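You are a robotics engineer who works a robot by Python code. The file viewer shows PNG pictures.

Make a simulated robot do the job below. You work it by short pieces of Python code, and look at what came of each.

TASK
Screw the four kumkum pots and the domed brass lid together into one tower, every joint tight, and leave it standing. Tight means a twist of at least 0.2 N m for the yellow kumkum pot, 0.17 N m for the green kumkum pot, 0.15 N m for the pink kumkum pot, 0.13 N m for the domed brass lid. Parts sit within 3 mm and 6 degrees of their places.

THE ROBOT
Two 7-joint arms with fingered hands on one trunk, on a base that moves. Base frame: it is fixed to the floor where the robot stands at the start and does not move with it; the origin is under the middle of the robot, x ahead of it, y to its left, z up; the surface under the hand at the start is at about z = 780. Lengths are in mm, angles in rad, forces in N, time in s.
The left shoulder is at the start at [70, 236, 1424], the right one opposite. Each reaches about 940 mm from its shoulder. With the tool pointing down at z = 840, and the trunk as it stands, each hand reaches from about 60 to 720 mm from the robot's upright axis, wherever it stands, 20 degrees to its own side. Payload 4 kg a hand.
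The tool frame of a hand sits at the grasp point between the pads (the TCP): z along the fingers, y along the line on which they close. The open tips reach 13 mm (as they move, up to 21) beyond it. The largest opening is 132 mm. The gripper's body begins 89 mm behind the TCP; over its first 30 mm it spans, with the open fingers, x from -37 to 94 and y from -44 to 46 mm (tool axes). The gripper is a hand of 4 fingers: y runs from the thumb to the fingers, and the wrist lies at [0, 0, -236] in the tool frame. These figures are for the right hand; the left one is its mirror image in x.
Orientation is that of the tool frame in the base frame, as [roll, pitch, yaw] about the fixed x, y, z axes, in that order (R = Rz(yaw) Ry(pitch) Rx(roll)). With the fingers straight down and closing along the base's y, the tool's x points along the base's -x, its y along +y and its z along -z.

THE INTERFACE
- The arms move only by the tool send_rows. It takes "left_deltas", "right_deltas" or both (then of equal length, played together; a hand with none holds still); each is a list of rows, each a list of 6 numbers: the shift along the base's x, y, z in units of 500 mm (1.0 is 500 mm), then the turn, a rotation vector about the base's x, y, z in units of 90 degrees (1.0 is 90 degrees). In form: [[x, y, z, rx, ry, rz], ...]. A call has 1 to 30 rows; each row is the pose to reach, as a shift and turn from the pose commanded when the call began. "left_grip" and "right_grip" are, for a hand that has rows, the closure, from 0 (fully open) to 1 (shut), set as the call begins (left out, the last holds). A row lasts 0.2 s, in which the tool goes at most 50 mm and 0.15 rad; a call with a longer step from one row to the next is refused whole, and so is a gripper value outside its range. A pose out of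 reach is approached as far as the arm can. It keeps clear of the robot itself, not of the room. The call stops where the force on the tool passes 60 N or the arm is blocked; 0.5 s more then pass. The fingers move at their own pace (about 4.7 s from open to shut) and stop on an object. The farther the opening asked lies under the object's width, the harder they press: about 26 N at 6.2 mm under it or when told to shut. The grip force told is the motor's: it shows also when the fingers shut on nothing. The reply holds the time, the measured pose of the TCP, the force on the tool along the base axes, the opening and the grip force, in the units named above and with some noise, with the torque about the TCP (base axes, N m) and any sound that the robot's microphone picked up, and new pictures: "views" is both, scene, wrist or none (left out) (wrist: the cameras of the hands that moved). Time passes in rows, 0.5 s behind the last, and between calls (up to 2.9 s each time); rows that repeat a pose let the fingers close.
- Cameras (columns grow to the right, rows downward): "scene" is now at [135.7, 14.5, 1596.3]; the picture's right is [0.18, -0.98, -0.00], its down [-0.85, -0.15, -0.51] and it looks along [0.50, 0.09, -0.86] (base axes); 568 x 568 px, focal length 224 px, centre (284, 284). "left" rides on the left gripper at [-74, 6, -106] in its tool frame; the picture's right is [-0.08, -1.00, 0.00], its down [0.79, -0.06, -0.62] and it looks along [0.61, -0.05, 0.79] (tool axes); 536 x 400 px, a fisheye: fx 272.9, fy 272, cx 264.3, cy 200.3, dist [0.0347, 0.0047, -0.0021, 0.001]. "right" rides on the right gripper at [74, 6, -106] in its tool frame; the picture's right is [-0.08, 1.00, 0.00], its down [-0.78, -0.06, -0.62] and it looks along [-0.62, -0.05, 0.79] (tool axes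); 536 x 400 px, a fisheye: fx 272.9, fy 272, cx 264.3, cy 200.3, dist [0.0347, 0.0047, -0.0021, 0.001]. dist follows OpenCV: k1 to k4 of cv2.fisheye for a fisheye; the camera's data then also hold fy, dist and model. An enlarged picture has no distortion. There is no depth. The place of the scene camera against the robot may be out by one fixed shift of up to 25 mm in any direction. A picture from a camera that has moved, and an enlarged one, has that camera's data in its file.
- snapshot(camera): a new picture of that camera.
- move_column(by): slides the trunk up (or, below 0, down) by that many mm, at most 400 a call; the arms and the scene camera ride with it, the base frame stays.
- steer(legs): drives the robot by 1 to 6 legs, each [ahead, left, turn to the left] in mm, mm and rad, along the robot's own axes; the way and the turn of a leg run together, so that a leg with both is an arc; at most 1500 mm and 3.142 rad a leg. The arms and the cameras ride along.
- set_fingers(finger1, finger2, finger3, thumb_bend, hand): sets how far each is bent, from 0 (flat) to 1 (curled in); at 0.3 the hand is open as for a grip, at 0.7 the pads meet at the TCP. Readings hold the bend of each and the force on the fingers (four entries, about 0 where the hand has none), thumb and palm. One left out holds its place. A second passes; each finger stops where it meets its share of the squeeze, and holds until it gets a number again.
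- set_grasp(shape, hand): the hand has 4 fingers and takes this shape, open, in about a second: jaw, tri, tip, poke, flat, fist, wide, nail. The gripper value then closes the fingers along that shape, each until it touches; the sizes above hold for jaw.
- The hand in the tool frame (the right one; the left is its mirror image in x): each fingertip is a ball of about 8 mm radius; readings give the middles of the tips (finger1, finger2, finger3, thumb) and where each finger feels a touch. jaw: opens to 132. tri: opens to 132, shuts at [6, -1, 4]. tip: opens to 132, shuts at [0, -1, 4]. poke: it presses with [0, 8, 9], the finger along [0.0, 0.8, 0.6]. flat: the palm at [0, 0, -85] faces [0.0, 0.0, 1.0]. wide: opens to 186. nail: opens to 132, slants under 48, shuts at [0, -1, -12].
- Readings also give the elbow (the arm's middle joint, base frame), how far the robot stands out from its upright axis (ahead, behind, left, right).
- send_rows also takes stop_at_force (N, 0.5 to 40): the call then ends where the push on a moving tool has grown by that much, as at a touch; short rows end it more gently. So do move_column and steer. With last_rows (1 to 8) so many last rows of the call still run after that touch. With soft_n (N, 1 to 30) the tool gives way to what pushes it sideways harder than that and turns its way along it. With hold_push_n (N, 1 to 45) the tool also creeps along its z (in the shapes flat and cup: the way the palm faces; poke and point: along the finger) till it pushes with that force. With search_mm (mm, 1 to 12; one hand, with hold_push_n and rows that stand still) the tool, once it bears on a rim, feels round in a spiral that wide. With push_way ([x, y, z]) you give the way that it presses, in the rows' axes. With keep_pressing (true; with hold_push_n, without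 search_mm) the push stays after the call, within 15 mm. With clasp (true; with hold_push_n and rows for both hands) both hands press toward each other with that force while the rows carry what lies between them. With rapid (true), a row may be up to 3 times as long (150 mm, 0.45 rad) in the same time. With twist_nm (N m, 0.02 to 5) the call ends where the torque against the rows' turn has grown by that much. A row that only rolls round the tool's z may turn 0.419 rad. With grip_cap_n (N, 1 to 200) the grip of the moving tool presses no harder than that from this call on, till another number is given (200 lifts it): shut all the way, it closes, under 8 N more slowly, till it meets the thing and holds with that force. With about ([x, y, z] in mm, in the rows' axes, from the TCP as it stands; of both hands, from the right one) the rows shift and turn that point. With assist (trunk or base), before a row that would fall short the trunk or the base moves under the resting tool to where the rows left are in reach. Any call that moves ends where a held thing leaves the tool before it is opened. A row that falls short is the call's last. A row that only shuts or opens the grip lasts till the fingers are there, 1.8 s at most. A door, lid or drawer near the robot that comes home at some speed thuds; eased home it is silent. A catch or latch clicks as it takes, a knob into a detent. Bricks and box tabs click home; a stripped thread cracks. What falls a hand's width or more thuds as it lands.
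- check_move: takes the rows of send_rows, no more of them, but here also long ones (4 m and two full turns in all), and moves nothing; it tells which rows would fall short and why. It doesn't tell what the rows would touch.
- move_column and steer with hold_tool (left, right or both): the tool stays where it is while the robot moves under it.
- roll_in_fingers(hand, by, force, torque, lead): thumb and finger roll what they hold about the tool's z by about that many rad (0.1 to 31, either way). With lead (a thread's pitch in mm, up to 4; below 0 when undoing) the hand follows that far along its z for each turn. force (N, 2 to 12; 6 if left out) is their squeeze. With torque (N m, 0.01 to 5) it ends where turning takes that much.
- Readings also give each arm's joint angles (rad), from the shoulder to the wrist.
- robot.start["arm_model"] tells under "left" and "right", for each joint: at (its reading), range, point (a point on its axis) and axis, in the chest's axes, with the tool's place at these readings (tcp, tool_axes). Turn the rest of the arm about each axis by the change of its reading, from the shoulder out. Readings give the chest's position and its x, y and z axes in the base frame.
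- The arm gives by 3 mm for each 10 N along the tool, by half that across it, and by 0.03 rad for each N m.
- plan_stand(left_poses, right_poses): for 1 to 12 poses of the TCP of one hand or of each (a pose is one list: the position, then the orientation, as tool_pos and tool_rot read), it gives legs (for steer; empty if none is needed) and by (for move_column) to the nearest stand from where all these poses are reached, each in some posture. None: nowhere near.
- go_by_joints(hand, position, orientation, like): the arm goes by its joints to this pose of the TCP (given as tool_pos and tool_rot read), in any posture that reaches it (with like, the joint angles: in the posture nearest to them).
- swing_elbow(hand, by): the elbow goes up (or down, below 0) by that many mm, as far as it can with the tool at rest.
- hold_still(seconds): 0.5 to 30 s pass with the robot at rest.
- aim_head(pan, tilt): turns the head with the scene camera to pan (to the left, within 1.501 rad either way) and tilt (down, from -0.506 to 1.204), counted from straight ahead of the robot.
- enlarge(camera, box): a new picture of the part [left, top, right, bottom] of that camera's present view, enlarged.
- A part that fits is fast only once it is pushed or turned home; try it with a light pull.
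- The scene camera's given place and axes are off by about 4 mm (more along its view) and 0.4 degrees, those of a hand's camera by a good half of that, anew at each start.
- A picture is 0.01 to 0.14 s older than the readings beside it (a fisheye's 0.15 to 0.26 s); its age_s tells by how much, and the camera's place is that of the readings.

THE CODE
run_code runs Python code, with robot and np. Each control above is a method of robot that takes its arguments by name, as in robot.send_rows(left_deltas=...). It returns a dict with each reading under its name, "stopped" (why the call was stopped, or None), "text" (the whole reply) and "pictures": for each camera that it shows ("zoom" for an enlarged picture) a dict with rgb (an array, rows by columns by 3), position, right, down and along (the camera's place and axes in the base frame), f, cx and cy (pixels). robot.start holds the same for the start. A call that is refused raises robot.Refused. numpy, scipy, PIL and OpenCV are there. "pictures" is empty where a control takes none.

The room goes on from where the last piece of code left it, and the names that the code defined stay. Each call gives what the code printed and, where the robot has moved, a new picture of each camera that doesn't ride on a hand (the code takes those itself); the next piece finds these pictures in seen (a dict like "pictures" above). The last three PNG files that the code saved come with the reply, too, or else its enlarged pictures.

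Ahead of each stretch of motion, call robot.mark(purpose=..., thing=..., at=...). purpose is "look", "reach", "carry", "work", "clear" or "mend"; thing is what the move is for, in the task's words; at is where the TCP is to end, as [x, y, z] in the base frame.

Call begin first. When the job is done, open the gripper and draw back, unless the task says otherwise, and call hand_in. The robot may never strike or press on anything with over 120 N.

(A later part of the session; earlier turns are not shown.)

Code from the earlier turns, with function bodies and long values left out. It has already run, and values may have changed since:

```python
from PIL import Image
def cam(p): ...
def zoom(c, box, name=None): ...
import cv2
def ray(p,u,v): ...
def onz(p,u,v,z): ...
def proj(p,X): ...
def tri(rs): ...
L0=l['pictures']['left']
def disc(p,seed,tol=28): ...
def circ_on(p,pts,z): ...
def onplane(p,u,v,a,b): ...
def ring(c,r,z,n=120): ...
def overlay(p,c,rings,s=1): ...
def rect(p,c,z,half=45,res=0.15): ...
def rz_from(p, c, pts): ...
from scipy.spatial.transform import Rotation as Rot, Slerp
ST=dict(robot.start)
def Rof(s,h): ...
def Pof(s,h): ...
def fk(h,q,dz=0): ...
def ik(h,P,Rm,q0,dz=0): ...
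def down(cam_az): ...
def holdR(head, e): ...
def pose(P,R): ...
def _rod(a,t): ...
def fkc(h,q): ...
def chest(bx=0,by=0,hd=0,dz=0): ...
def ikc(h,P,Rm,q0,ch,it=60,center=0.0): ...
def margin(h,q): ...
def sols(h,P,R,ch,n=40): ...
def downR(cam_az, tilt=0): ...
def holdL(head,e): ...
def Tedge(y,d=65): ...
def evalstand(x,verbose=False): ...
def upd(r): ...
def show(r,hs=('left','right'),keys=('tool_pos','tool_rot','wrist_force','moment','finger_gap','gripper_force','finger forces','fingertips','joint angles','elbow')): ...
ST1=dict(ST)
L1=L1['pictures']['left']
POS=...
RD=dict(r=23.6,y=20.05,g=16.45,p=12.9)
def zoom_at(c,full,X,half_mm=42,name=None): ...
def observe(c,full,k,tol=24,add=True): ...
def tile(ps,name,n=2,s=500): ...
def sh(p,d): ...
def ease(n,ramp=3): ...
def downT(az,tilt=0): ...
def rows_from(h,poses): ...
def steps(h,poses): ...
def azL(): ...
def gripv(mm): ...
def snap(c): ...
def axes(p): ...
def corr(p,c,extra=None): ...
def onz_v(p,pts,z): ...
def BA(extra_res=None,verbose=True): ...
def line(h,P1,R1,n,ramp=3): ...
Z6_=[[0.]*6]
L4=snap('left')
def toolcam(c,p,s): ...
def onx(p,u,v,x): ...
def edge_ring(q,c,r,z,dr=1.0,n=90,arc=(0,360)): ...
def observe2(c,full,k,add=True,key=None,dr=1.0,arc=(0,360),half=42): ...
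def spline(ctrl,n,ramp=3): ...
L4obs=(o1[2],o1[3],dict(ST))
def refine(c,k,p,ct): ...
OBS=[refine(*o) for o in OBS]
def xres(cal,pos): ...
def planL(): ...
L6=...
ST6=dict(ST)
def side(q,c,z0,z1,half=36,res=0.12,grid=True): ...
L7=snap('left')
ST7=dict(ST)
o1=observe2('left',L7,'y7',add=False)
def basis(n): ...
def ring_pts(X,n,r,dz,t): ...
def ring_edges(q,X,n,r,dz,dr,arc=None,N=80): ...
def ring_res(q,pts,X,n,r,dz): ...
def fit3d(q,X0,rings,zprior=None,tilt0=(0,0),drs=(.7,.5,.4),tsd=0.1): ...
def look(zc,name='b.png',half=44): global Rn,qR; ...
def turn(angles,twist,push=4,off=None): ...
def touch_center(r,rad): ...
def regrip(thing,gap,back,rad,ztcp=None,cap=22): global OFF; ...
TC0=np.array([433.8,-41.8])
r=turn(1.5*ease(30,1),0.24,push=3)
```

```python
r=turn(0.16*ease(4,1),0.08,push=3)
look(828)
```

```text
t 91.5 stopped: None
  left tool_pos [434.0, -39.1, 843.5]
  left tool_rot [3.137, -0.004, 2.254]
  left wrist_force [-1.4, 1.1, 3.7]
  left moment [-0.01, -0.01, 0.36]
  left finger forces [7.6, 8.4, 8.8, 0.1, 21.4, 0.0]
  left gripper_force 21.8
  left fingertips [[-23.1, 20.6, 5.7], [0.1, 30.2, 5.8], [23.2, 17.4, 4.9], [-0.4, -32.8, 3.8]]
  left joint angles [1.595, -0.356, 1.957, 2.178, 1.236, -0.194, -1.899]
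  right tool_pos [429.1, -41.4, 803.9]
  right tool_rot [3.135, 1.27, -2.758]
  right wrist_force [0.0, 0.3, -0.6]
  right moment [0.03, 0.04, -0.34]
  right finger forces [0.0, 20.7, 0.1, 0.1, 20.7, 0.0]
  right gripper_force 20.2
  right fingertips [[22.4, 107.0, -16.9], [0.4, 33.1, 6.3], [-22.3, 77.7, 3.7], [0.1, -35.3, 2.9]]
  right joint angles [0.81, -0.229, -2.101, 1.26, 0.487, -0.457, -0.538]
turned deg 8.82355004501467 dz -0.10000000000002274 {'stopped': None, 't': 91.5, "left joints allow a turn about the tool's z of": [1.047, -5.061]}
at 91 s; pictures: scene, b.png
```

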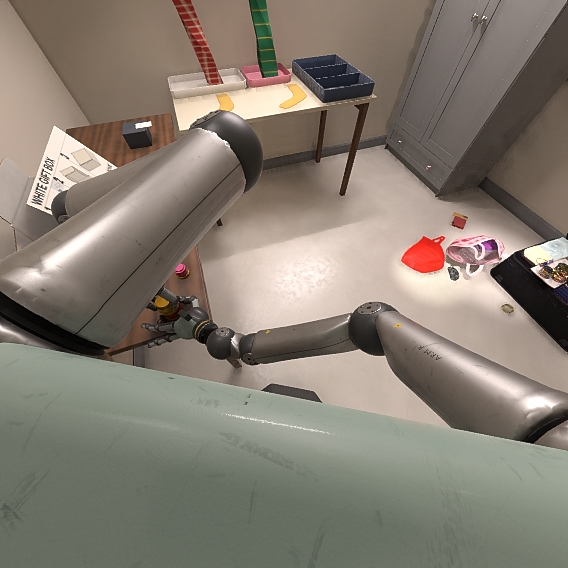

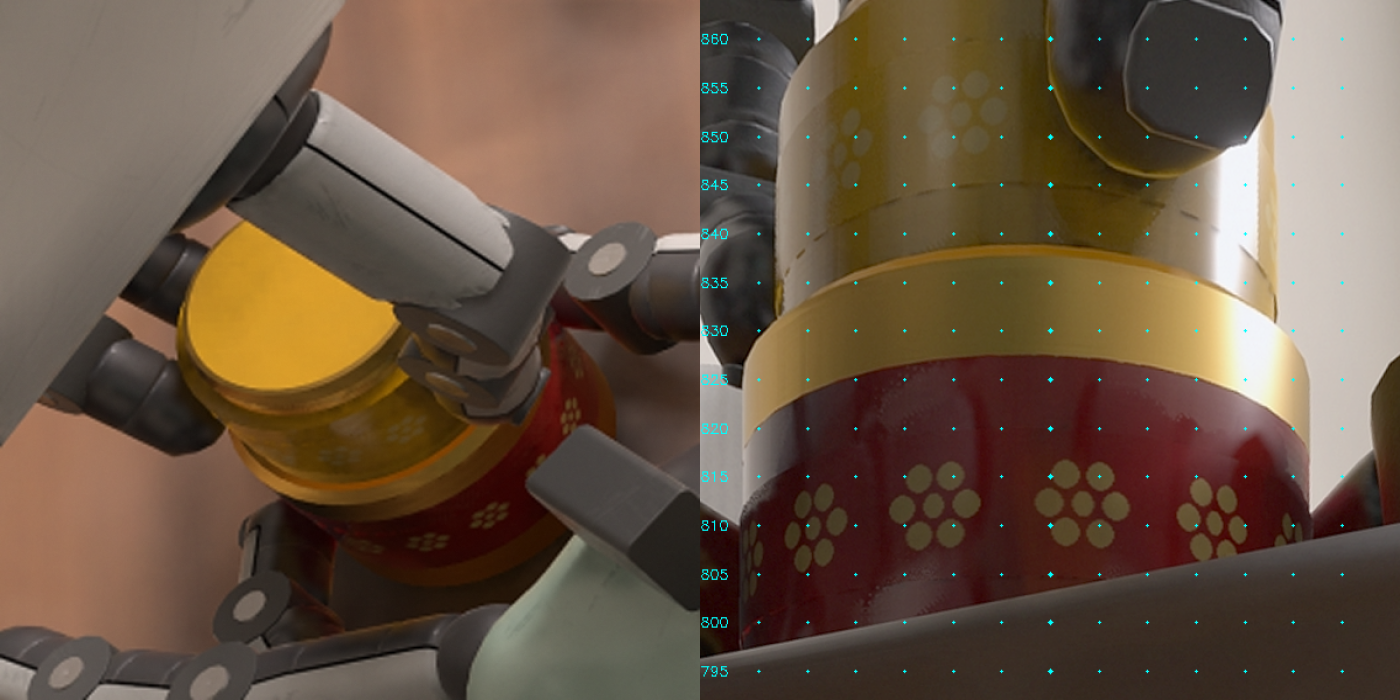

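```python
L9=snap('left');ST9=dict(ST)
acc=[]
for p,s in ((L0,robot.start),(L1,ST1),(L4,L4obs[2]),(L6,ST6),(L7,ST7),(L9,ST9)):
    R=Rof(s,'left');pos=R.inv().apply(np.array(p['position'])-Pof(s,'left'));A=R.inv()*Rot.from_matrix(axes(p));acc.append((pos,A));print(pos,A.as_rotvec()*1000)
NOMP=np.mean([a[0] for a in acc],0);NOMA=Rot.concatenate([a[1] for a in acc]).mean().as_matrix()
FL=np.diag([-1.,1,-1])   # "up" tool frame: z up
def tcam(p):
    q=dict(p);q['position']=FL@NOMP;q['right'],q['down'],q['along']=(FL@NOMA).T;return corr(q,'left')
def rings_of(k):
    r_=RD[k];return [(r_,0,(-130,130)),(r_+1.2,0,None),(r_+5.3,-6.5,(-110,110))]
Lz9=zoom_at('left',tcam(L9),np.array([0,0,5.]),40)
x9,i1=fit3d(tcam(Lz9),np.array([0,-1,10.]),rings_of('y'),drs=(1,.7,.5,.4),tsd=.01)
c9=touch_center(ST9,25.0)
x7,i2=fit3d(tcam(o1[2]),np.array([-8.8,0.3,11.7]),rings_of('y'),drs=(.7,.5,.4),tsd=.01)
c7=touch_center(ST7,25.0)
p6=[o for o in OBS if o[0]=='left' and o[1]=='y'][-1][2]
x6,i3=fit3d(tcam(p6),np.array([1,1.5,15.]),rings_of('y'),drs=(1,.7,.5,.4),tsd=.01)
tile([i1,i2,i3],'a.png',3,536)
```

```text
[ -74.89    4.59 -105.23] [ -504.81   542.68 -1581.29]
[ -72.86    5.12 -104.53] [ -504.23   546.08 -1581.63]
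[ -75.05    3.57 -105.3 ] [ -505.54   546.42 -1580.43]
[ -75.16    6.5  -106.65] [ -506.     547.99 -1580.39]
[ -73.12    5.65 -105.85] [ -502.45   545.25 -1581.67]
[ -75.46    5.77 -103.48] [ -506.42   545.71 -1580.35]
X [ 0.68 -0.86 10.48] tilt deg [-0.57  0.18] res [array([0.02, 0.07, 0.18]), array([-0.1 , -0.06, -0.01]), array([-0.04, -0.01,  0.02])]
touch [[-19.2, 16.2, 4.9], [-0.8, 23.6, 5.4], [19.8, 14.9, 4.8], [-0.4, -27.2, 3.0]] centre [-0.24 -1.29] res [ 0.8  -0.11  0.76  0.91 -0.  ]
X [-7.54  0.14 12.97] tilt deg [-1.28 -0.88] res [array([-0.14,  0.09,  0.22]), array([-0.21, -0.08,  0.08]), array([-0.17,  0.  ,  0.15])]
touch [[-17.4, 3.5, 3.5], [1.3, 24.1, 5.3], [20.7, 21.0, 5.0], [1.6, -25.4, 2.9]] centre [ 7.26 -0.47] res [-0.02  0.28  0.33  0.56  0.15]
X [ 1.05  0.65 15.45] tilt deg [-0.9  -1.47] res [array([0.05, 0.12, 0.2 ]), array([-0.16, -0.07,  0.03]), array([-0.12, -0.05,  0.15])]
at 91 s; pictures: a.png
```

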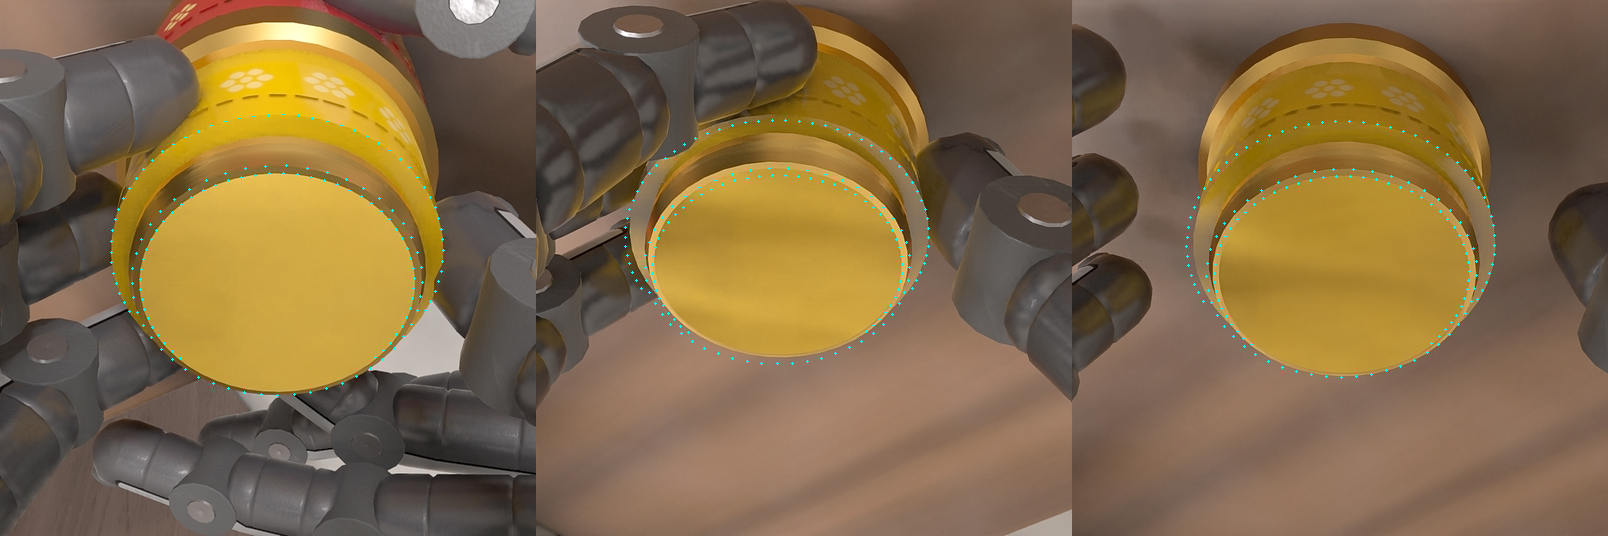

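```python
NOMP=np.array([-74,4.9,-106.])
def fuse(p=None):
    p=p or snap('left');Rc=Rot.from_matrix(axes(p)@NOMA.T);R=Rot.concatenate([Rc,Rof(ST,'left')]).mean([2,1])
    Pc=np.array(p['position'])-R.apply([-74,6,-106]);print('reading',Pof(ST,'left'),'from cam',Pc,'rot',np.round(Rc.as_euler('xyz'),4).tolist())
    ST['left_tool_pos']=((2*Pc+Pof(ST,'left'))/3).tolist();ST['left_tool_rot']=R.as_euler('xyz').tolist();return p
def coarse(q,cen,z,r_,span=5):
    t=np.linspace(0,2*np.pi,60,endpoint=False);U=np.stack([np.cos(t),np.sin(t)],1);im=q['rgb'].astype(np.float32);best=None
    def samp(XY):
        uv=proj(q,np.c_[XY,np.full(len(XY),z)]).astype(np.float32)[None];return cv2.remap(im,uv[...,0],uv[...,1],cv2.INTER_LINEAR,borderMode=cv2.BORDER_REPLICATE)[0]
    for dx in np.arange(-span,span+.1,.3):
        for dy in np.arange(-span,span+.1,.3):
            c2=cen+[dx,dy];a=samp(c2+U*(r_-.6));s=np.sqrt(np.linalg.norm(a-samp(c2+U*(r_+.6)),axis=1)).mean()-np.sqrt(np.linalg.norm(a-samp(c2+U*(r_-2)),axis=1)).mean()
            if best is None or s>best[0]:best=(s,c2)
    return best[1]
def in_tool(k,Xw,Lp):
    g=FL@Rof(ST,'left').inv().apply(Xw-Pof(ST,'left'));q=tcam(zoom_at('left',tcam(Lp),g-[0,0,5],38))
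    c=coarse(q,g[:2],g[2],RD[k]);print('guess',g,'coarse',c)
    x,im=fit3d(q,np.r_[c,g[2]],[(RD[k],0,None),(RD[k]+1.2,0,None)],drs=(.55,.45,.4),tsd=.002)
    return FL@x[:3],im
fuse(L9)
robot.mark(purpose='clear',thing='yellow kumkum pot',at=(Pof(ST,'left')+[0,0,45]).tolist())
r=upd(robot.send_rows(left_deltas=Z6_,left_grip=gripv(62)));show(r,keys=('tool_pos','fingertips','moment'))
fuse()
def travel(G1,az1,zhi,n,lift=30):
    P0=Pof(ST,'left');a0=azL();a0=a0-360 if a0>az1 else a0
    d=np.r_[(G1-P0)[:2],0];u=d/np.linalg.norm(d)
    pl=spline([P0,P0+[0,0,lift],np.r_[(P0+5*u)[:2],zhi],np.r_[(P0+.5*d)[:2],zhi],np.r_[(G1-8*u)[:2],(zhi+G1[2]+25)/2],G1+[0,0,15],G1],n,3)
    e_=np.r_[0,ease(n-1,3)]
    return [(p,downT(a0+(az1-a0)*s)) for p,s in zip(pl,e_)]
RG=downT(214);GG=np.r_[POS['g'][:2],802.5]-RG.apply([0,-1.0,4.6])
poses=travel(GG+[0,0,22],214,892,19);print(steps('left',poses),np.array([p for p,_ in poses]).round()[::2])
rows=rows_from('left',poses);print(robot.check_move(left_deltas=rows)['text'])
robot.mark(purpose='reach',thing='green kumkum pot',at=GG.tolist())
try:
    r=upd(robot.send_rows(left_deltas=rows));show(r,('left',))
    Lp_=fuse();xt,im=in_tool('g',POS['g'],Lp_);print(xt)
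    POS['yT']=np.r_[TC0,854.];o2=observe2('scene',snap('scene'),'yT',add=False)
    tile([im,o2[0]],'a.png',2,536)
except robot.Refused as ex: print('refused',ex)
```

```text
reading [434.  -39.1 843.5] from cam [434.76 -40.25 841.02] rot [3.1363, -0.005, 2.2533]
t 93.1 stopped: None
  left tool_pos [433.8, -40.6, 842.3]
  left fingertips [[-23.0, 38.4, 5.9], [-0.4, 39.8, 5.1], [22.8, 39.0, 4.3], [-0.6, -42.6, 3.0]]
  left moment [0.03, -0.05, -0.02]
  right tool_pos [429.0, -41.2, 803.9]
  right fingertips [[22.4, 107.0, -16.9], [-0.1, 32.1, 4.2], [-22.3, 77.7, 3.7], [0.1, -35.3, 2.9]]
  right moment [0.01, 0.03, -0.03]
reading [433.8 -40.6 842.3] from cam [433.51 -41.32 839.73] rot [3.1372, -0.0036, 2.2422]
(np.float64(13.996638440961643), 0.28963441214135877) [[434. -41. 845.]
 [435. -40. 868.]
 [449. -29. 888.]
 [471. -12. 891.]
 [493.   5. 890.]
 [515.  22. 886.]
 [537.  39. 879.]
 [556.  54. 866.]
 [567.  63. 843.]
 [569.  64. 829.]]
every row is in reach
left fingertips at the last pose, as now bent (base frame): [[572.0, 19.0, 825.0], [591.0, 32.0, 825.0], [610.0, 45.0, 825.0], [546.0, 99.0, 827.0]]
refused row 3 steps farther than a row can; nothing moved
at 93 s; pictures: scene
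```

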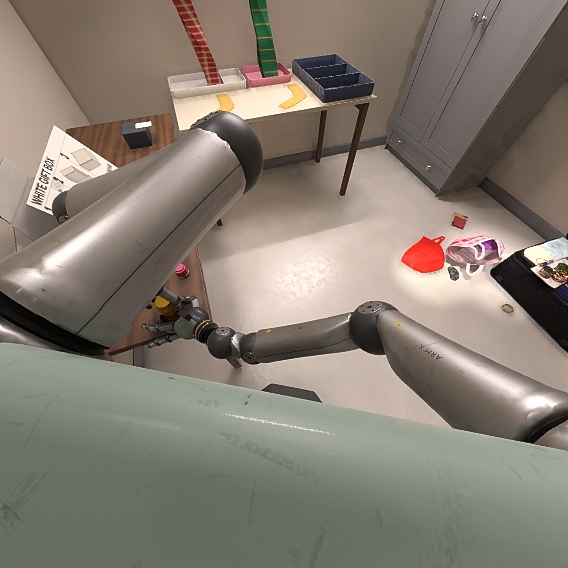

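```python
def travel(G1,az1,zhi,n,lift=30):
    P0=Pof(ST,'left');a0=azL();a0=az1-(az1-a0)%360
    d=np.r_[(G1-P0)[:2],0];u=d/np.linalg.norm(d)
    pl=spline([P0,P0+[0,0,lift],np.r_[(P0+5*u)[:2],zhi],np.r_[(P0+.5*d)[:2],zhi],np.r_[(G1-8*u)[:2],(zhi+G1[2]+25)/2],G1+[0,0,15],G1],n,3)
    return [(p,downT(a0+(az1-a0)*s)) for p,s in zip(pl,ease(n,2))]
RG=downT(98);GG=np.r_[POS['g'][:2],802.5]-RG.apply([0,-1.0,4.6])
poses=travel(GG+[0,0,22],98,892,19);print(steps('left',poses))
robot.mark(purpose='reach',thing='green kumkum pot',at=GG.tolist())
r=upd(robot.send_rows(left_deltas=rows_from('left',poses)));show(r,('left',));print(GG+[0,0,22])
Lp_=fuse();xt,im=in_tool('g',POS['g'],Lp_);print(xt)
POS['yT']=np.r_[TC0,854.];o2=observe2('scene',snap('scene'),'yT',add=False)
tile([im,o2[0]],'a.png',2,536);Image.fromarray(Lp_['rgb']).save('b.png')
```

```text
(np.float64(13.953657909830746), 0.14497603677490636)
t 97.4 stopped: None
  left tool_pos [568.1, 65.2, 830.5]
  left tool_rot [-3.137, 0.004, -1.429]
  left wrist_force [0.1, 0.3, -0.7]
  left moment [0.0, -0.02, 0.0]
  left finger_gap 63.2
  left gripper_force 0.1
  left finger forces [0.1, 0.0, 0.0, 0.1, 0.1, 0.0]
  left fingertips [[-23.0, 38.4, 5.9], [-0.4, 39.8, 5.1], [22.8, 39.0, 4.3], [-0.6, -42.6, 3.0]]
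  left joint angles [1.819, 0.241, 2.166, 1.758, 0.881, 0.122, 0.518]
  left elbow [425.2, -115.1, 1320.0]
[567.06  64.4  829.1 ]
reading [568.1  65.2 830.5] from cam [568.23  64.57 829.86] rot [-3.1391, 0.0053, -1.4275]
guess [ -0.27   0.21 -10.7 ] coarse [-1.37  0.31]
X [ -1.64   0.36 -10.94] tilt deg [0.  0.1] res [array([0.05, 0.11, 0.23]), array([-0.08, -0.04, -0.03])]
[ 1.64  0.36 10.94]
scene yT [435.39 -41.36  20.56] 0.16 0.94
at 97 s; pictures: scene, a.png, b.png
```

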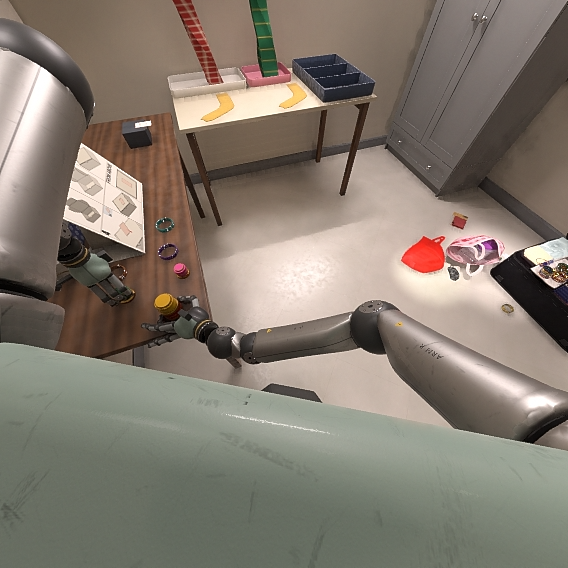

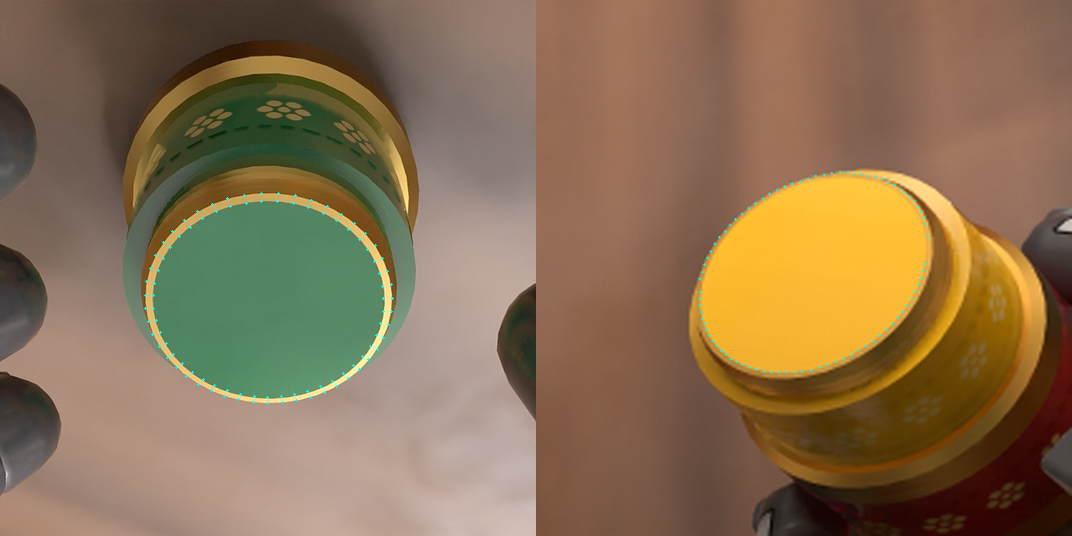

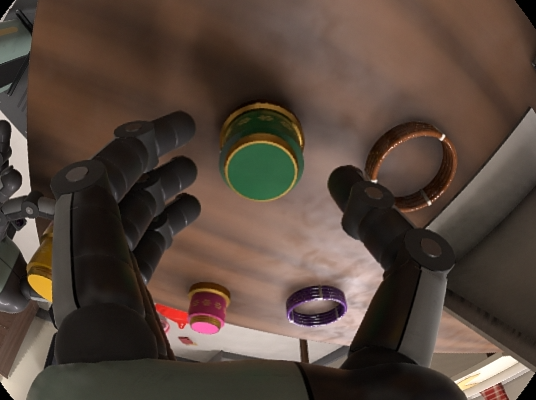

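```python
def shift(d,n=4,**kw):
    return upd(robot.send_rows(left_deltas=[[*map(float,np.array(d)*s/500),0,0,0] for s in ease(n,2)],**kw))
d=Rof(ST,'left').apply(xt-[0,-1,-12.5])
r=shift(d,4,left_grip=gripv(54))
r=upd(robot.send_rows(left_deltas=Z6_,left_grip=1.0,grip_cap_n=20));show(r,('left',))
c=touch_center(r,21.8)
Lp_=fuse();xt,im=in_tool('g',POS['g'],Lp_);print(xt)
tile([im,Lp_],'a.png',2,536)
```

```text
t 101.6 stopped: None
  left tool_pos [568.0, 63.6, 806.4]
  left tool_rot [-3.137, 0.004, -1.43]
  left wrist_force [-0.1, -1.2, 1.0]
  left moment [0.0, 0.0, 0.02]
  left finger_gap 31.0
  left gripper_force 14.1
  left finger forces [7.0, 3.1, 4.2, 0.0, 12.1, 0.1]
  left fingertips [[-23.2, 17.3, 6.0], [0.5, 26.0, 5.9], [23.2, 6.6, 5.6], [-0.5, -29.3, 2.6]]
  left joint angles [1.772, 0.253, 2.206, 1.724, 0.86, 0.091, 0.536]
  left elbow [427.7, -115.5, 1300.2]
touch [[-19.2, 13.3, 4.7], [-1.4, 20.4, 5.2], [18.0, 3.9, 5.2], [-0.7, -24.5, 2.9]] centre [-3.12 -1.94] res [ 0.35  0.61  0.12  0.89 -0.06]
reading [568.   63.6 806.4] from cam [566.87  62.33 806.69] rot [-3.1383, 0.0047, -1.4274]
guess [ 1.72 -1.09 12.76] coarse [ 2.72 -2.19]
X [ 3.34 -2.15 13.27] tilt deg [1.   0.05] res [array([0.05, 0.12, 0.26]), array([-0.07, -0.04, -0.01])]
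[ -3.34  -2.15 -13.27]
at 102 s; pictures: scene, a.png
```

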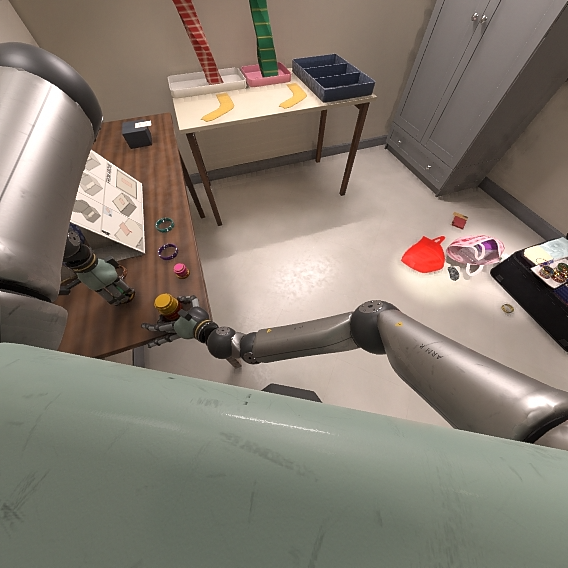

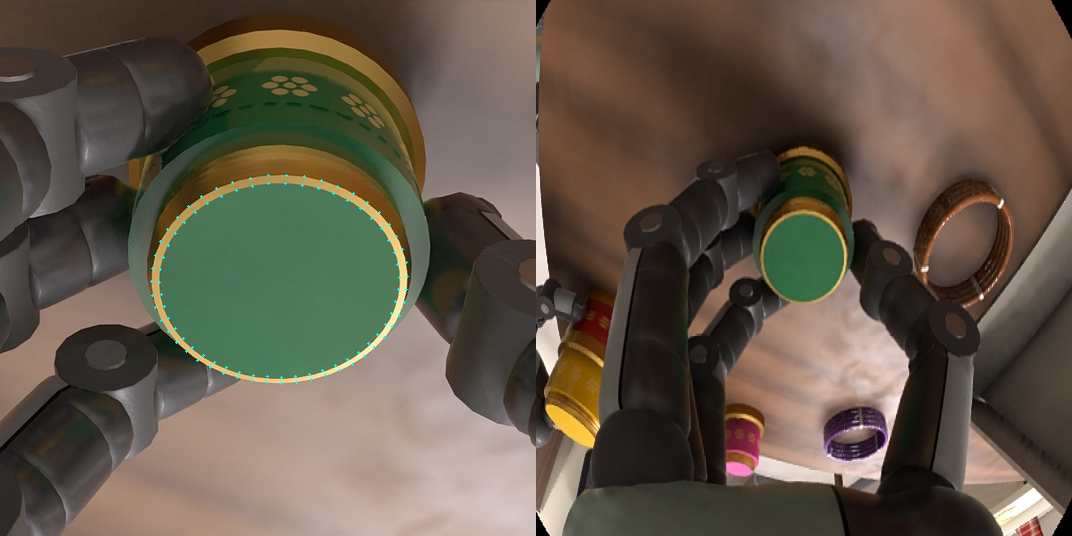

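```python
def full_fit(k,xt,Lp,H=40.0):
    g=FL@xt;q=tcam(zoom_at('left',tcam(Lp),g-[0,0,10],40));r_=RD[k]
    x,im=fit3d(q,g,[(r_+.1,0,None),(r_+1.15,0,None)],drs=(.4,.4),tsd=.1)
    # skirt rings: scan tilt about tool y
    im=q['rgb'].astype(np.float32);t=np.radians(np.linspace(-25,70,40));out=[]
    for tx in np.radians(np.arange(-5,5.01,.1)):
        s=[]
        for rr,dz in ((r_+8.65,-H+8),(r_+8.65,-H),(r_+5.3,-6.5)):
            uv=proj(q,ring_pts(x[:3],[tx,x[4],1],[rr-.25,rr+.25],dz,t).reshape(-1,3)).reshape(len(t),2,2).astype(np.float32)
            v=cv2.remap(im,uv[...,0],uv[...,1],cv2.INTER_LINEAR);s.append(np.median(np.linalg.norm(v[:,0]-v[:,1],axis=1)))
        out.append((np.degrees(tx),*s))
    out=np.array(out);b=out[np.sqrt(out[:,1:]).sum(1).argmax()];print('scan',b)
    return fit3d(q,x[:3],[(r_+.1,0,None),(r_+1.15,0,None),(r_+5.3,-6.5,(-30,110)),(r_+8.65,-H+8,(-25,70)),(r_+8.65,-H,(-25,70))],tilt0=(np.radians(b[0]),x[4]),drs=(.5,.4,.4))
xg,im=full_fit('g',xt,Lp_)
tile([im],'a.png',1,800)
```

```text
X [ 3.29 -2.18 13.33] tilt deg [1.22 0.14] res [array([-0.03,  0.02,  0.08]), array([-0.07, -0.02,  0.04])]
scan [  0.2  106.9    9.75  19.87]
X [ 3.57 -2.16 13.68] tilt deg [0.67 0.25] res [array([-0.07, -0.02,  0.12]), array([-0.07, -0.01,  0.02]), array([-0.04, -0.01,  0.05]), array([-0.01,  0.05,  0.08]), array([-0.1 , -0.01,  0.02])]
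at 102 s; pictures: a.png
```

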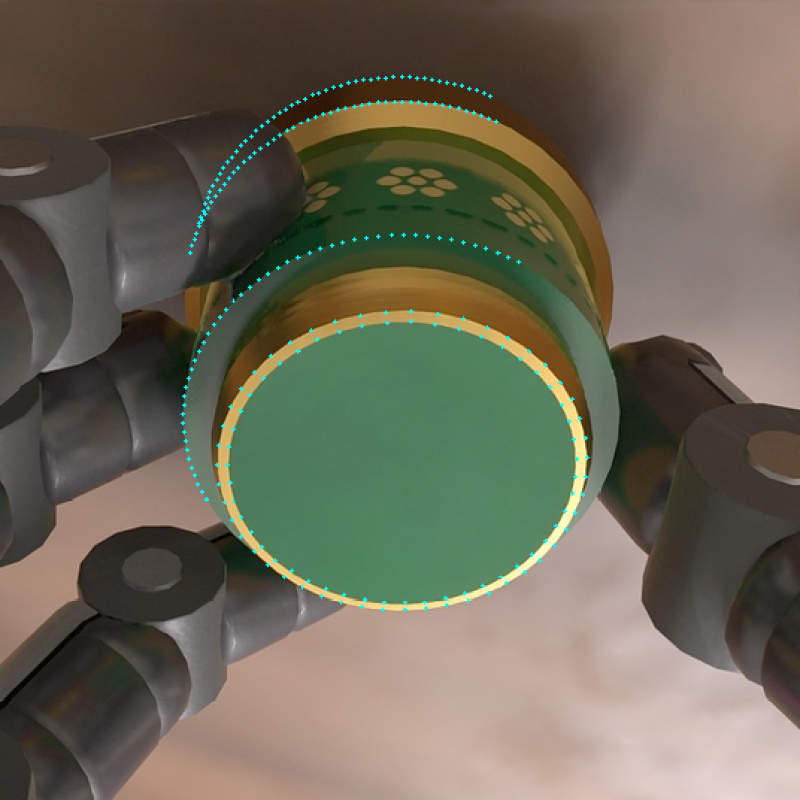

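```python
TC0=np.array([434.0,-41.2]);OFF=np.array([-3.1,-2.1,26.5])
def carry(thing,zb,az1,zhi,n):
    P0=Pof(ST,'left');a0=azL();a0=az1-(az1-a0+30)%360+30;R1=downT(az1);P1=np.r_[TC0,zb]-R1.apply(OFF)
    d=np.r_[(P1-P0)[:2],0];u=d/np.linalg.norm(d)
    pl=spline([P0,P0+[0,0,40],np.r_[(P0+8*u)[:2],zhi-10],np.r_[(P0+.5*d)[:2],zhi+3],np.r_[(P1-8*u)[:2],zhi],P1+[0,0,12],P1],n,4)
    poses=[(p,downT(a0+(az1-a0)*s)) for p,s in zip(pl,np.r_[0,ease(n-1,2)])];print(steps('left',poses),pl.round()[::2])
    rows=rows_from('left',poses);c=robot.check_move(left_deltas=rows);print(c['text'])
    if not c['text'].startswith('every row'): return None
    robot.mark(purpose='carry',thing=thing,at=(P1-[0,0,7]).tolist())
    r=upd(robot.send_rows(left_deltas=rows));show(r,('left',));print(P1);return r
r=carry('green kumkum pot',860.5,222,912,17)
Lp_=fuse();print('bottom',Pof(ST,'left')+Rof(ST,'left').apply(OFF));look(862)
```

```text
(np.float64(18.138807388991776), 0.14408731143848275) [[567.  63. 811.]
 [567.  62. 834.]
 [562.  58. 869.]
 [546.  45. 898.]
 [519.  24. 910.]
 [491.   2. 913.]
 [462. -21. 912.]
 [440. -39. 900.]
 [438. -41. 887.]]
every row is in reach
left fingertips at the last pose, as now bent (base frame): [[431.0, -68.0, 881.0], [454.0, -59.0, 882.0], [459.0, -30.0, 882.0], [417.0, -17.0, 884.0]]
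t 105.5 stopped: None
  left tool_pos [437.4, -39.4, 887.2]
  left tool_rot [3.141, 0.0, 0.732]
  left wrist_force [0.6, -0.9, -0.9]
  left moment [0.03, 0.04, -0.01]
  left finger_gap 29.8
  left gripper_force 13.7
  left finger forces [8.3, 4.0, 3.9, 0.0, 13.7, 0.1]
  left fingertips [[-23.2, 17.3, 6.0], [-0.7, 24.6, 5.1], [23.2, 6.6, 5.6], [-0.5, -29.3, 2.6]]
  left joint angles [2.135, -0.086, 2.374, 2.269, 0.67, 0.035, 2.686]
  left elbow [328.8, -181.2, 1421.5]
[437.71 -40.69 887.  ]
reading [437.4 -39.4 887.2] from cam [437.7  -40.1  885.07] rot [3.1412, 0.0005, 0.7303]
bottom [433.89 -40.39 859.28]
at 105 s; pictures: scene, b.png
```

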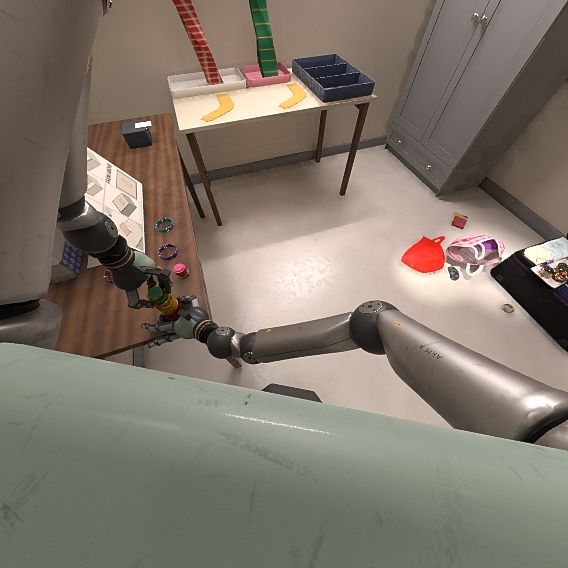

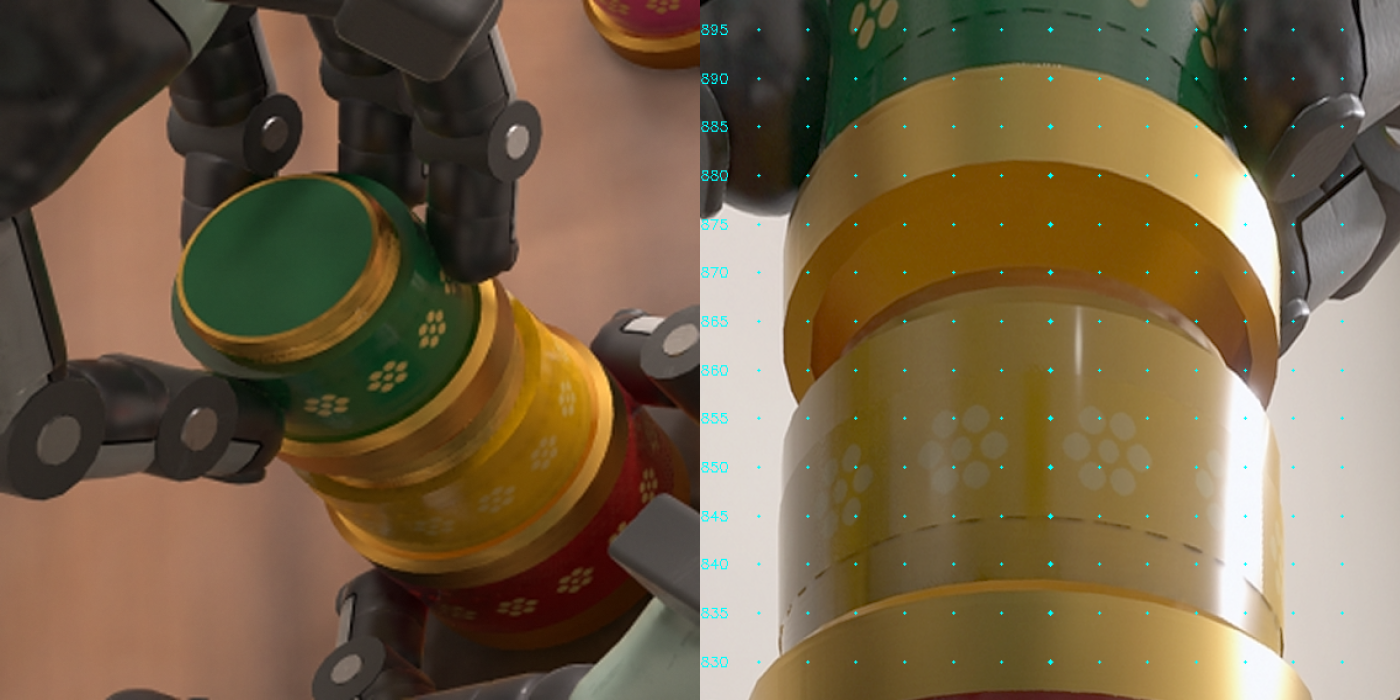

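```python
def setdown(dxy,ds):
    r=upd(robot.send_rows(left_deltas=[[dxy[0]/500,dxy[1]/500,-d/500,0,0,0] for d in ds],stop_at_force=3.0));show(r,('left',),('tool_pos','tool_rot','wrist_force','moment','finger forces'))
    fuse();print('bottom',Pof(ST,'left')+Rof(ST,'left').apply(OFF));return r
r=setdown([-0.3,-0.1],(3,5.5,7,8.5,10,11.5,13));look(862)
```

```text
t 107.0 stopped: stopped in row 5 (left hand): the force on the tool changed by as much as was asked; the commanded pose now lies on the row's line, as far along as the tool got
  left tool_pos [436.9, -39.2, 879.6]
  left tool_rot [3.14, 0.003, 0.729]
  left wrist_force [-1.5, 0.0, 0.0]
  left moment [-0.03, 0.02, 0.01]
  left finger forces [9.5, 4.4, 3.9, 0.0, 14.9, 0.0]
reading [436.9 -39.2 879.6] from cam [438.31 -40.6  879.67] rot [3.1409, 0.003, 0.7297]
bottom [434.08 -40.71 853.16]
at 107 s; pictures: scene, b.png
```

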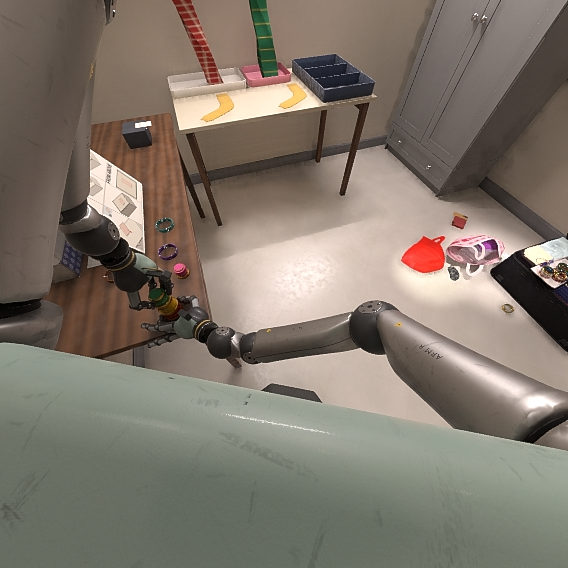

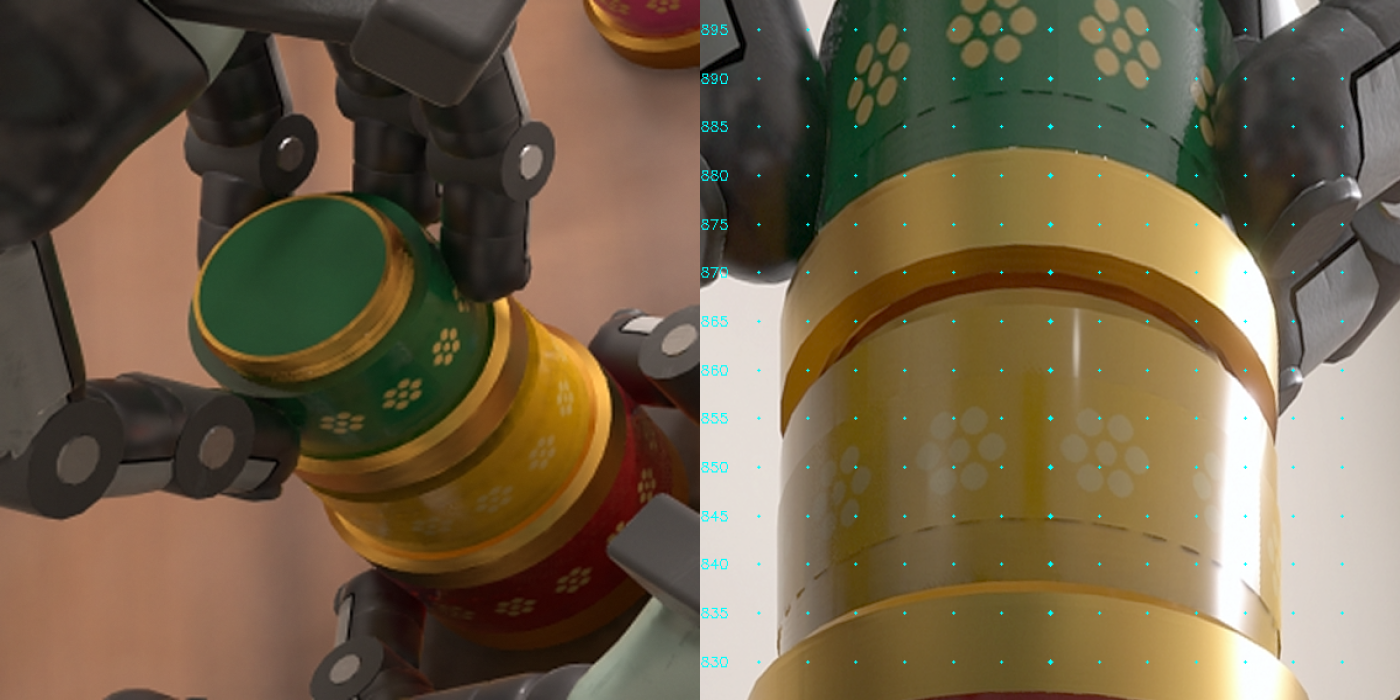

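```python
robot.mark(purpose='work',thing='green kumkum pot',at=(Pof(ST,'left')-[0,0,2]).tolist())
r=turn(5.6*ease(28,2),0.17,push=3.5);look(862)
```

```text
t 113.0 stopped: None
  left tool_pos [435.2, -38.2, 878.6]
  left tool_rot [3.138, -0.002, 1.408]
  left wrist_force [0.5, -1.4, 2.2]
  left moment [-0.02, -0.06, 0.05]
  left finger forces [10.7, 5.4, 4.7, 0.0, 18.4, 0.1]
  left gripper_force 19.6
  left fingertips [[-23.4, 17.3, 5.0], [-0.7, 24.6, 5.1], [23.1, 6.0, 6.6], [-0.5, -29.3, 2.6]]
  left joint angles [1.7, -0.347, 1.934, 2.234, 1.239, -0.101, -2.808]
  right tool_pos [429.5, -41.5, 803.5]
  right tool_rot [3.135, 1.272, -2.746]
  right wrist_force [0.1, 0.7, 0.7]
  right moment [-0.01, 0.03, -0.01]
  right finger forces [0.0, 21.1, 0.0, 0.1, 21.0, 0.0]
  right gripper_force 21.1
  right fingertips [[22.4, 107.0, -16.9], [0.2, 32.6, 5.0], [-22.3, 77.7, 3.7], [0.1, -35.3, 2.9]]
  right joint angles [0.817, -0.227, -2.1, 1.265, 0.48, -0.452, -0.534]
turned deg 321.1218334220973 dz -1.0487904279377744 {'stopped': None, 't': 113.0, "left joints allow a turn about the tool's z of": [0.175, -5.934]}
at 113 s; pictures: scene, b.png
```

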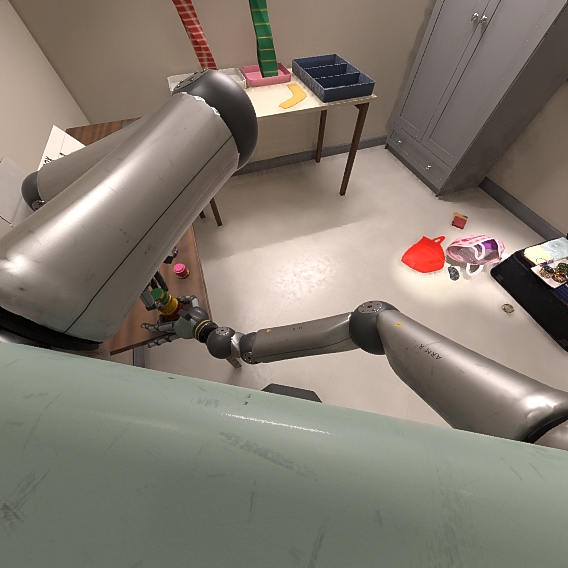

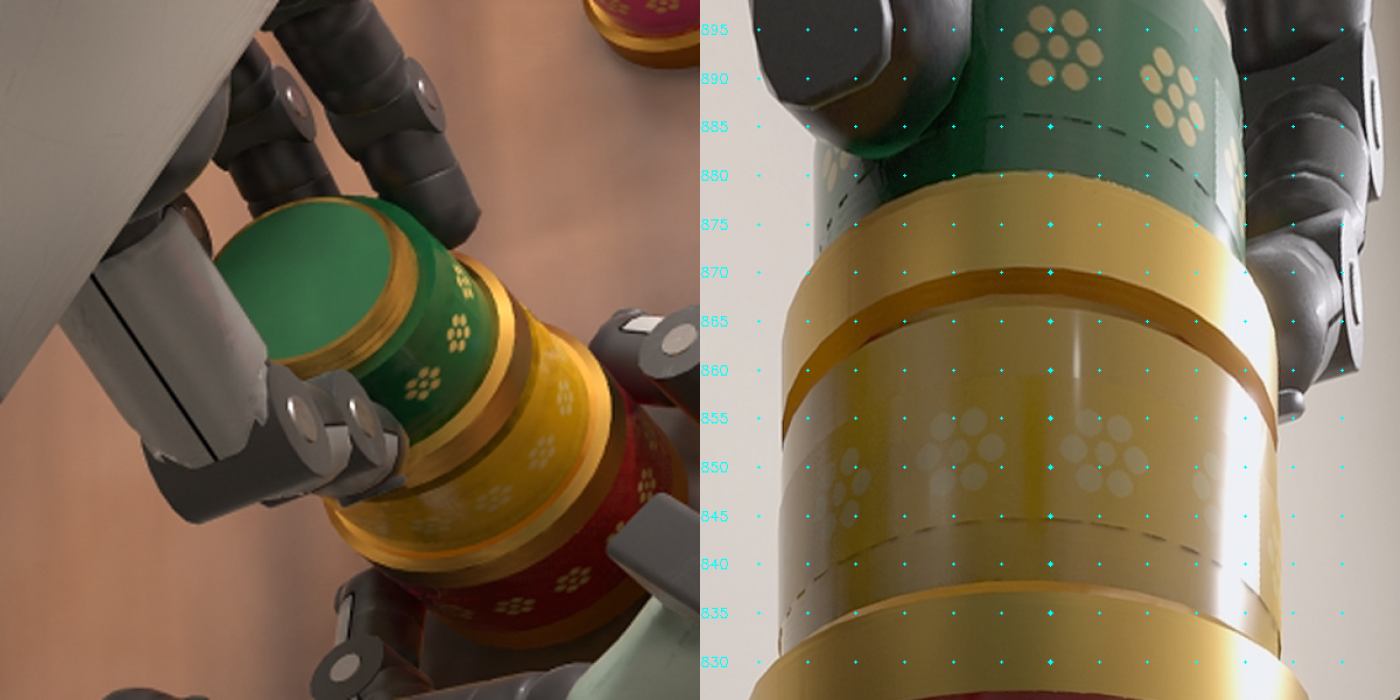

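```python
def regrip(thing,gap,back,rad,dz=0,cap=20):
    global OFF
    d=Rof(ST,'left').apply([OFF[0],OFF[1]+1.2,0]);d[2]=dz
    robot.mark(purpose='work',thing=thing,at=(Pof(ST,'left')+d).tolist())
    r=upd(robot.send_rows(left_deltas=Z6_,left_grip=gripv(gap)));show(r,('left',),('fingertips','finger forces'))
    n=int(np.ceil((back-.14)/0.41))+1;ang=np.r_[0.14,0.14+(back-.14)*ease(n,2)]
    r=upd(robot.send_rows(left_deltas=[[*map(float,d/500),0,0,float(a/(np.pi/2))] for a in ang]));show(r,('left',),('tool_pos','tool_rot','finger forces','joint angles'))
    if r['stopped'] or np.linalg.norm(Pof(ST,'left')[:2]-TC0)>5: print('NOT CLOSED');return None
    r=upd(robot.send_rows(left_deltas=Z6_,left_grip=1.0,grip_cap_n=cap));show(r,('left',),('wrist_force','moment','fingertips','finger forces'))
    c=touch_center(r,rad);OFF=np.r_[c,OFF[2]+dz];fuse();print('axis',Pof(ST,'left')+Rof(ST,'left').apply(OFF));return r
r=regrip('green kumkum pot',54,5.75,22.2)
if r:
    robot.mark(purpose='work',thing='green kumkum pot',at=(Pof(ST,'left')-[0,0,2]).tolist())
    v=np.r_[.12,[.24]*19,.2,.16,.13,.11,.1,.09,.08,.07,.07,.06];print(v.sum())
    r=turn(np.cumsum(v),0.24,push=3)
look(862)
```

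```text
t 114.7 stopped: None
  left fingertips [[-23.1, 34.9, 4.5], [0.1, 36.1, 5.2], [22.9, 34.7, 5.0], [0.9, -39.7, 3.3]]
  left finger forces [0.1, 0.0, 0.0, 0.0, 0.1, 0.0]
t 118.3 stopped: None
  left tool_pos [434.6, -40.6, 877.7]
  left tool_rot [3.14, 0.003, 0.881]
  left finger forces [0.2, 0.0, 0.0, 0.1, 0.1, 0.1]
  left joint angles [2.066, -0.127, 2.33, 2.265, 0.75, 0.0, 2.854]
t 121.4 stopped: None
  left wrist_force [1.3, -0.3, 0.2]
  left moment [-0.01, -0.06, -0.02]
  left fingertips [[-22.7, 16.4, 6.0], [-0.1, 26.4, 5.6], [22.5, 9.5, 5.9], [-0.2, -29.9, 2.5]]
  left finger forces [5.8, 3.7, 5.5, 0.0, 12.0, 0.0]
touch [[-19.2, 11.8, 6.1], [-1.2, 19.4, 4.7], [17.6, 7.7, 5.7], [-2.2, -23.9, 3.4]] centre [-2.16 -2.28] res [-0.1  -0.5  -0.06 -0.58 -0.04]
reading [434.8 -40.6 877.8] from cam [435.01 -40.44 876.63] rot [3.1379, 0.0036, 0.8773]
axis [431.81 -40.82 850.52]
5.749999999999999
t 127.8 stopped: None
  left tool_pos [434.9, -38.8, 875.8]
  left tool_rot [3.139, -0.004, 1.408]
  left wrist_force [2.4, -1.1, 3.3]
  left moment [-0.02, -0.06, 0.06]
  left finger forces [9.1, 6.7, 7.3, 0.1, 17.7, 0.0]
  left gripper_force 20.1
  left fingertips [[-23.3, 16.3, 4.7], [-0.1, 26.4, 5.6], [22.5, 9.2, 5.9], [-0.2, -29.9, 2.5]]
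  left joint angles [1.651, -0.367, 1.89, 2.234, 1.29, -0.122, -2.798]
  right tool_pos [428.2, -42.4, 803.8]
  right tool_rot [3.134, 1.273, -2.747]
  right wrist_force [-2.3, 0.1, 0.2]
  right moment [0.01, 0.03, -0.04]
  right finger forces [0.0, 21.6, 0.0, 0.1, 20.9, 0.1]
  right gripper_force 21.9
  right fingertips [[22.4, 107.0, -16.9], [0.2, 32.6, 5.0], [-22.3, 77.7, 3.7], [0.1, -35.3, 2.9]]
  right joint angles [0.819, -0.223, -2.1, 1.272, 0.48, -0.456, -0.536]
turned deg 329.58820969064953 dz -1.2225203235228719 {'stopped': None, 't': 127.8, "left joints allow a turn about the tool's z of": [0.175, -5.934]}
at 128 s; pictures: scene, b.png
```

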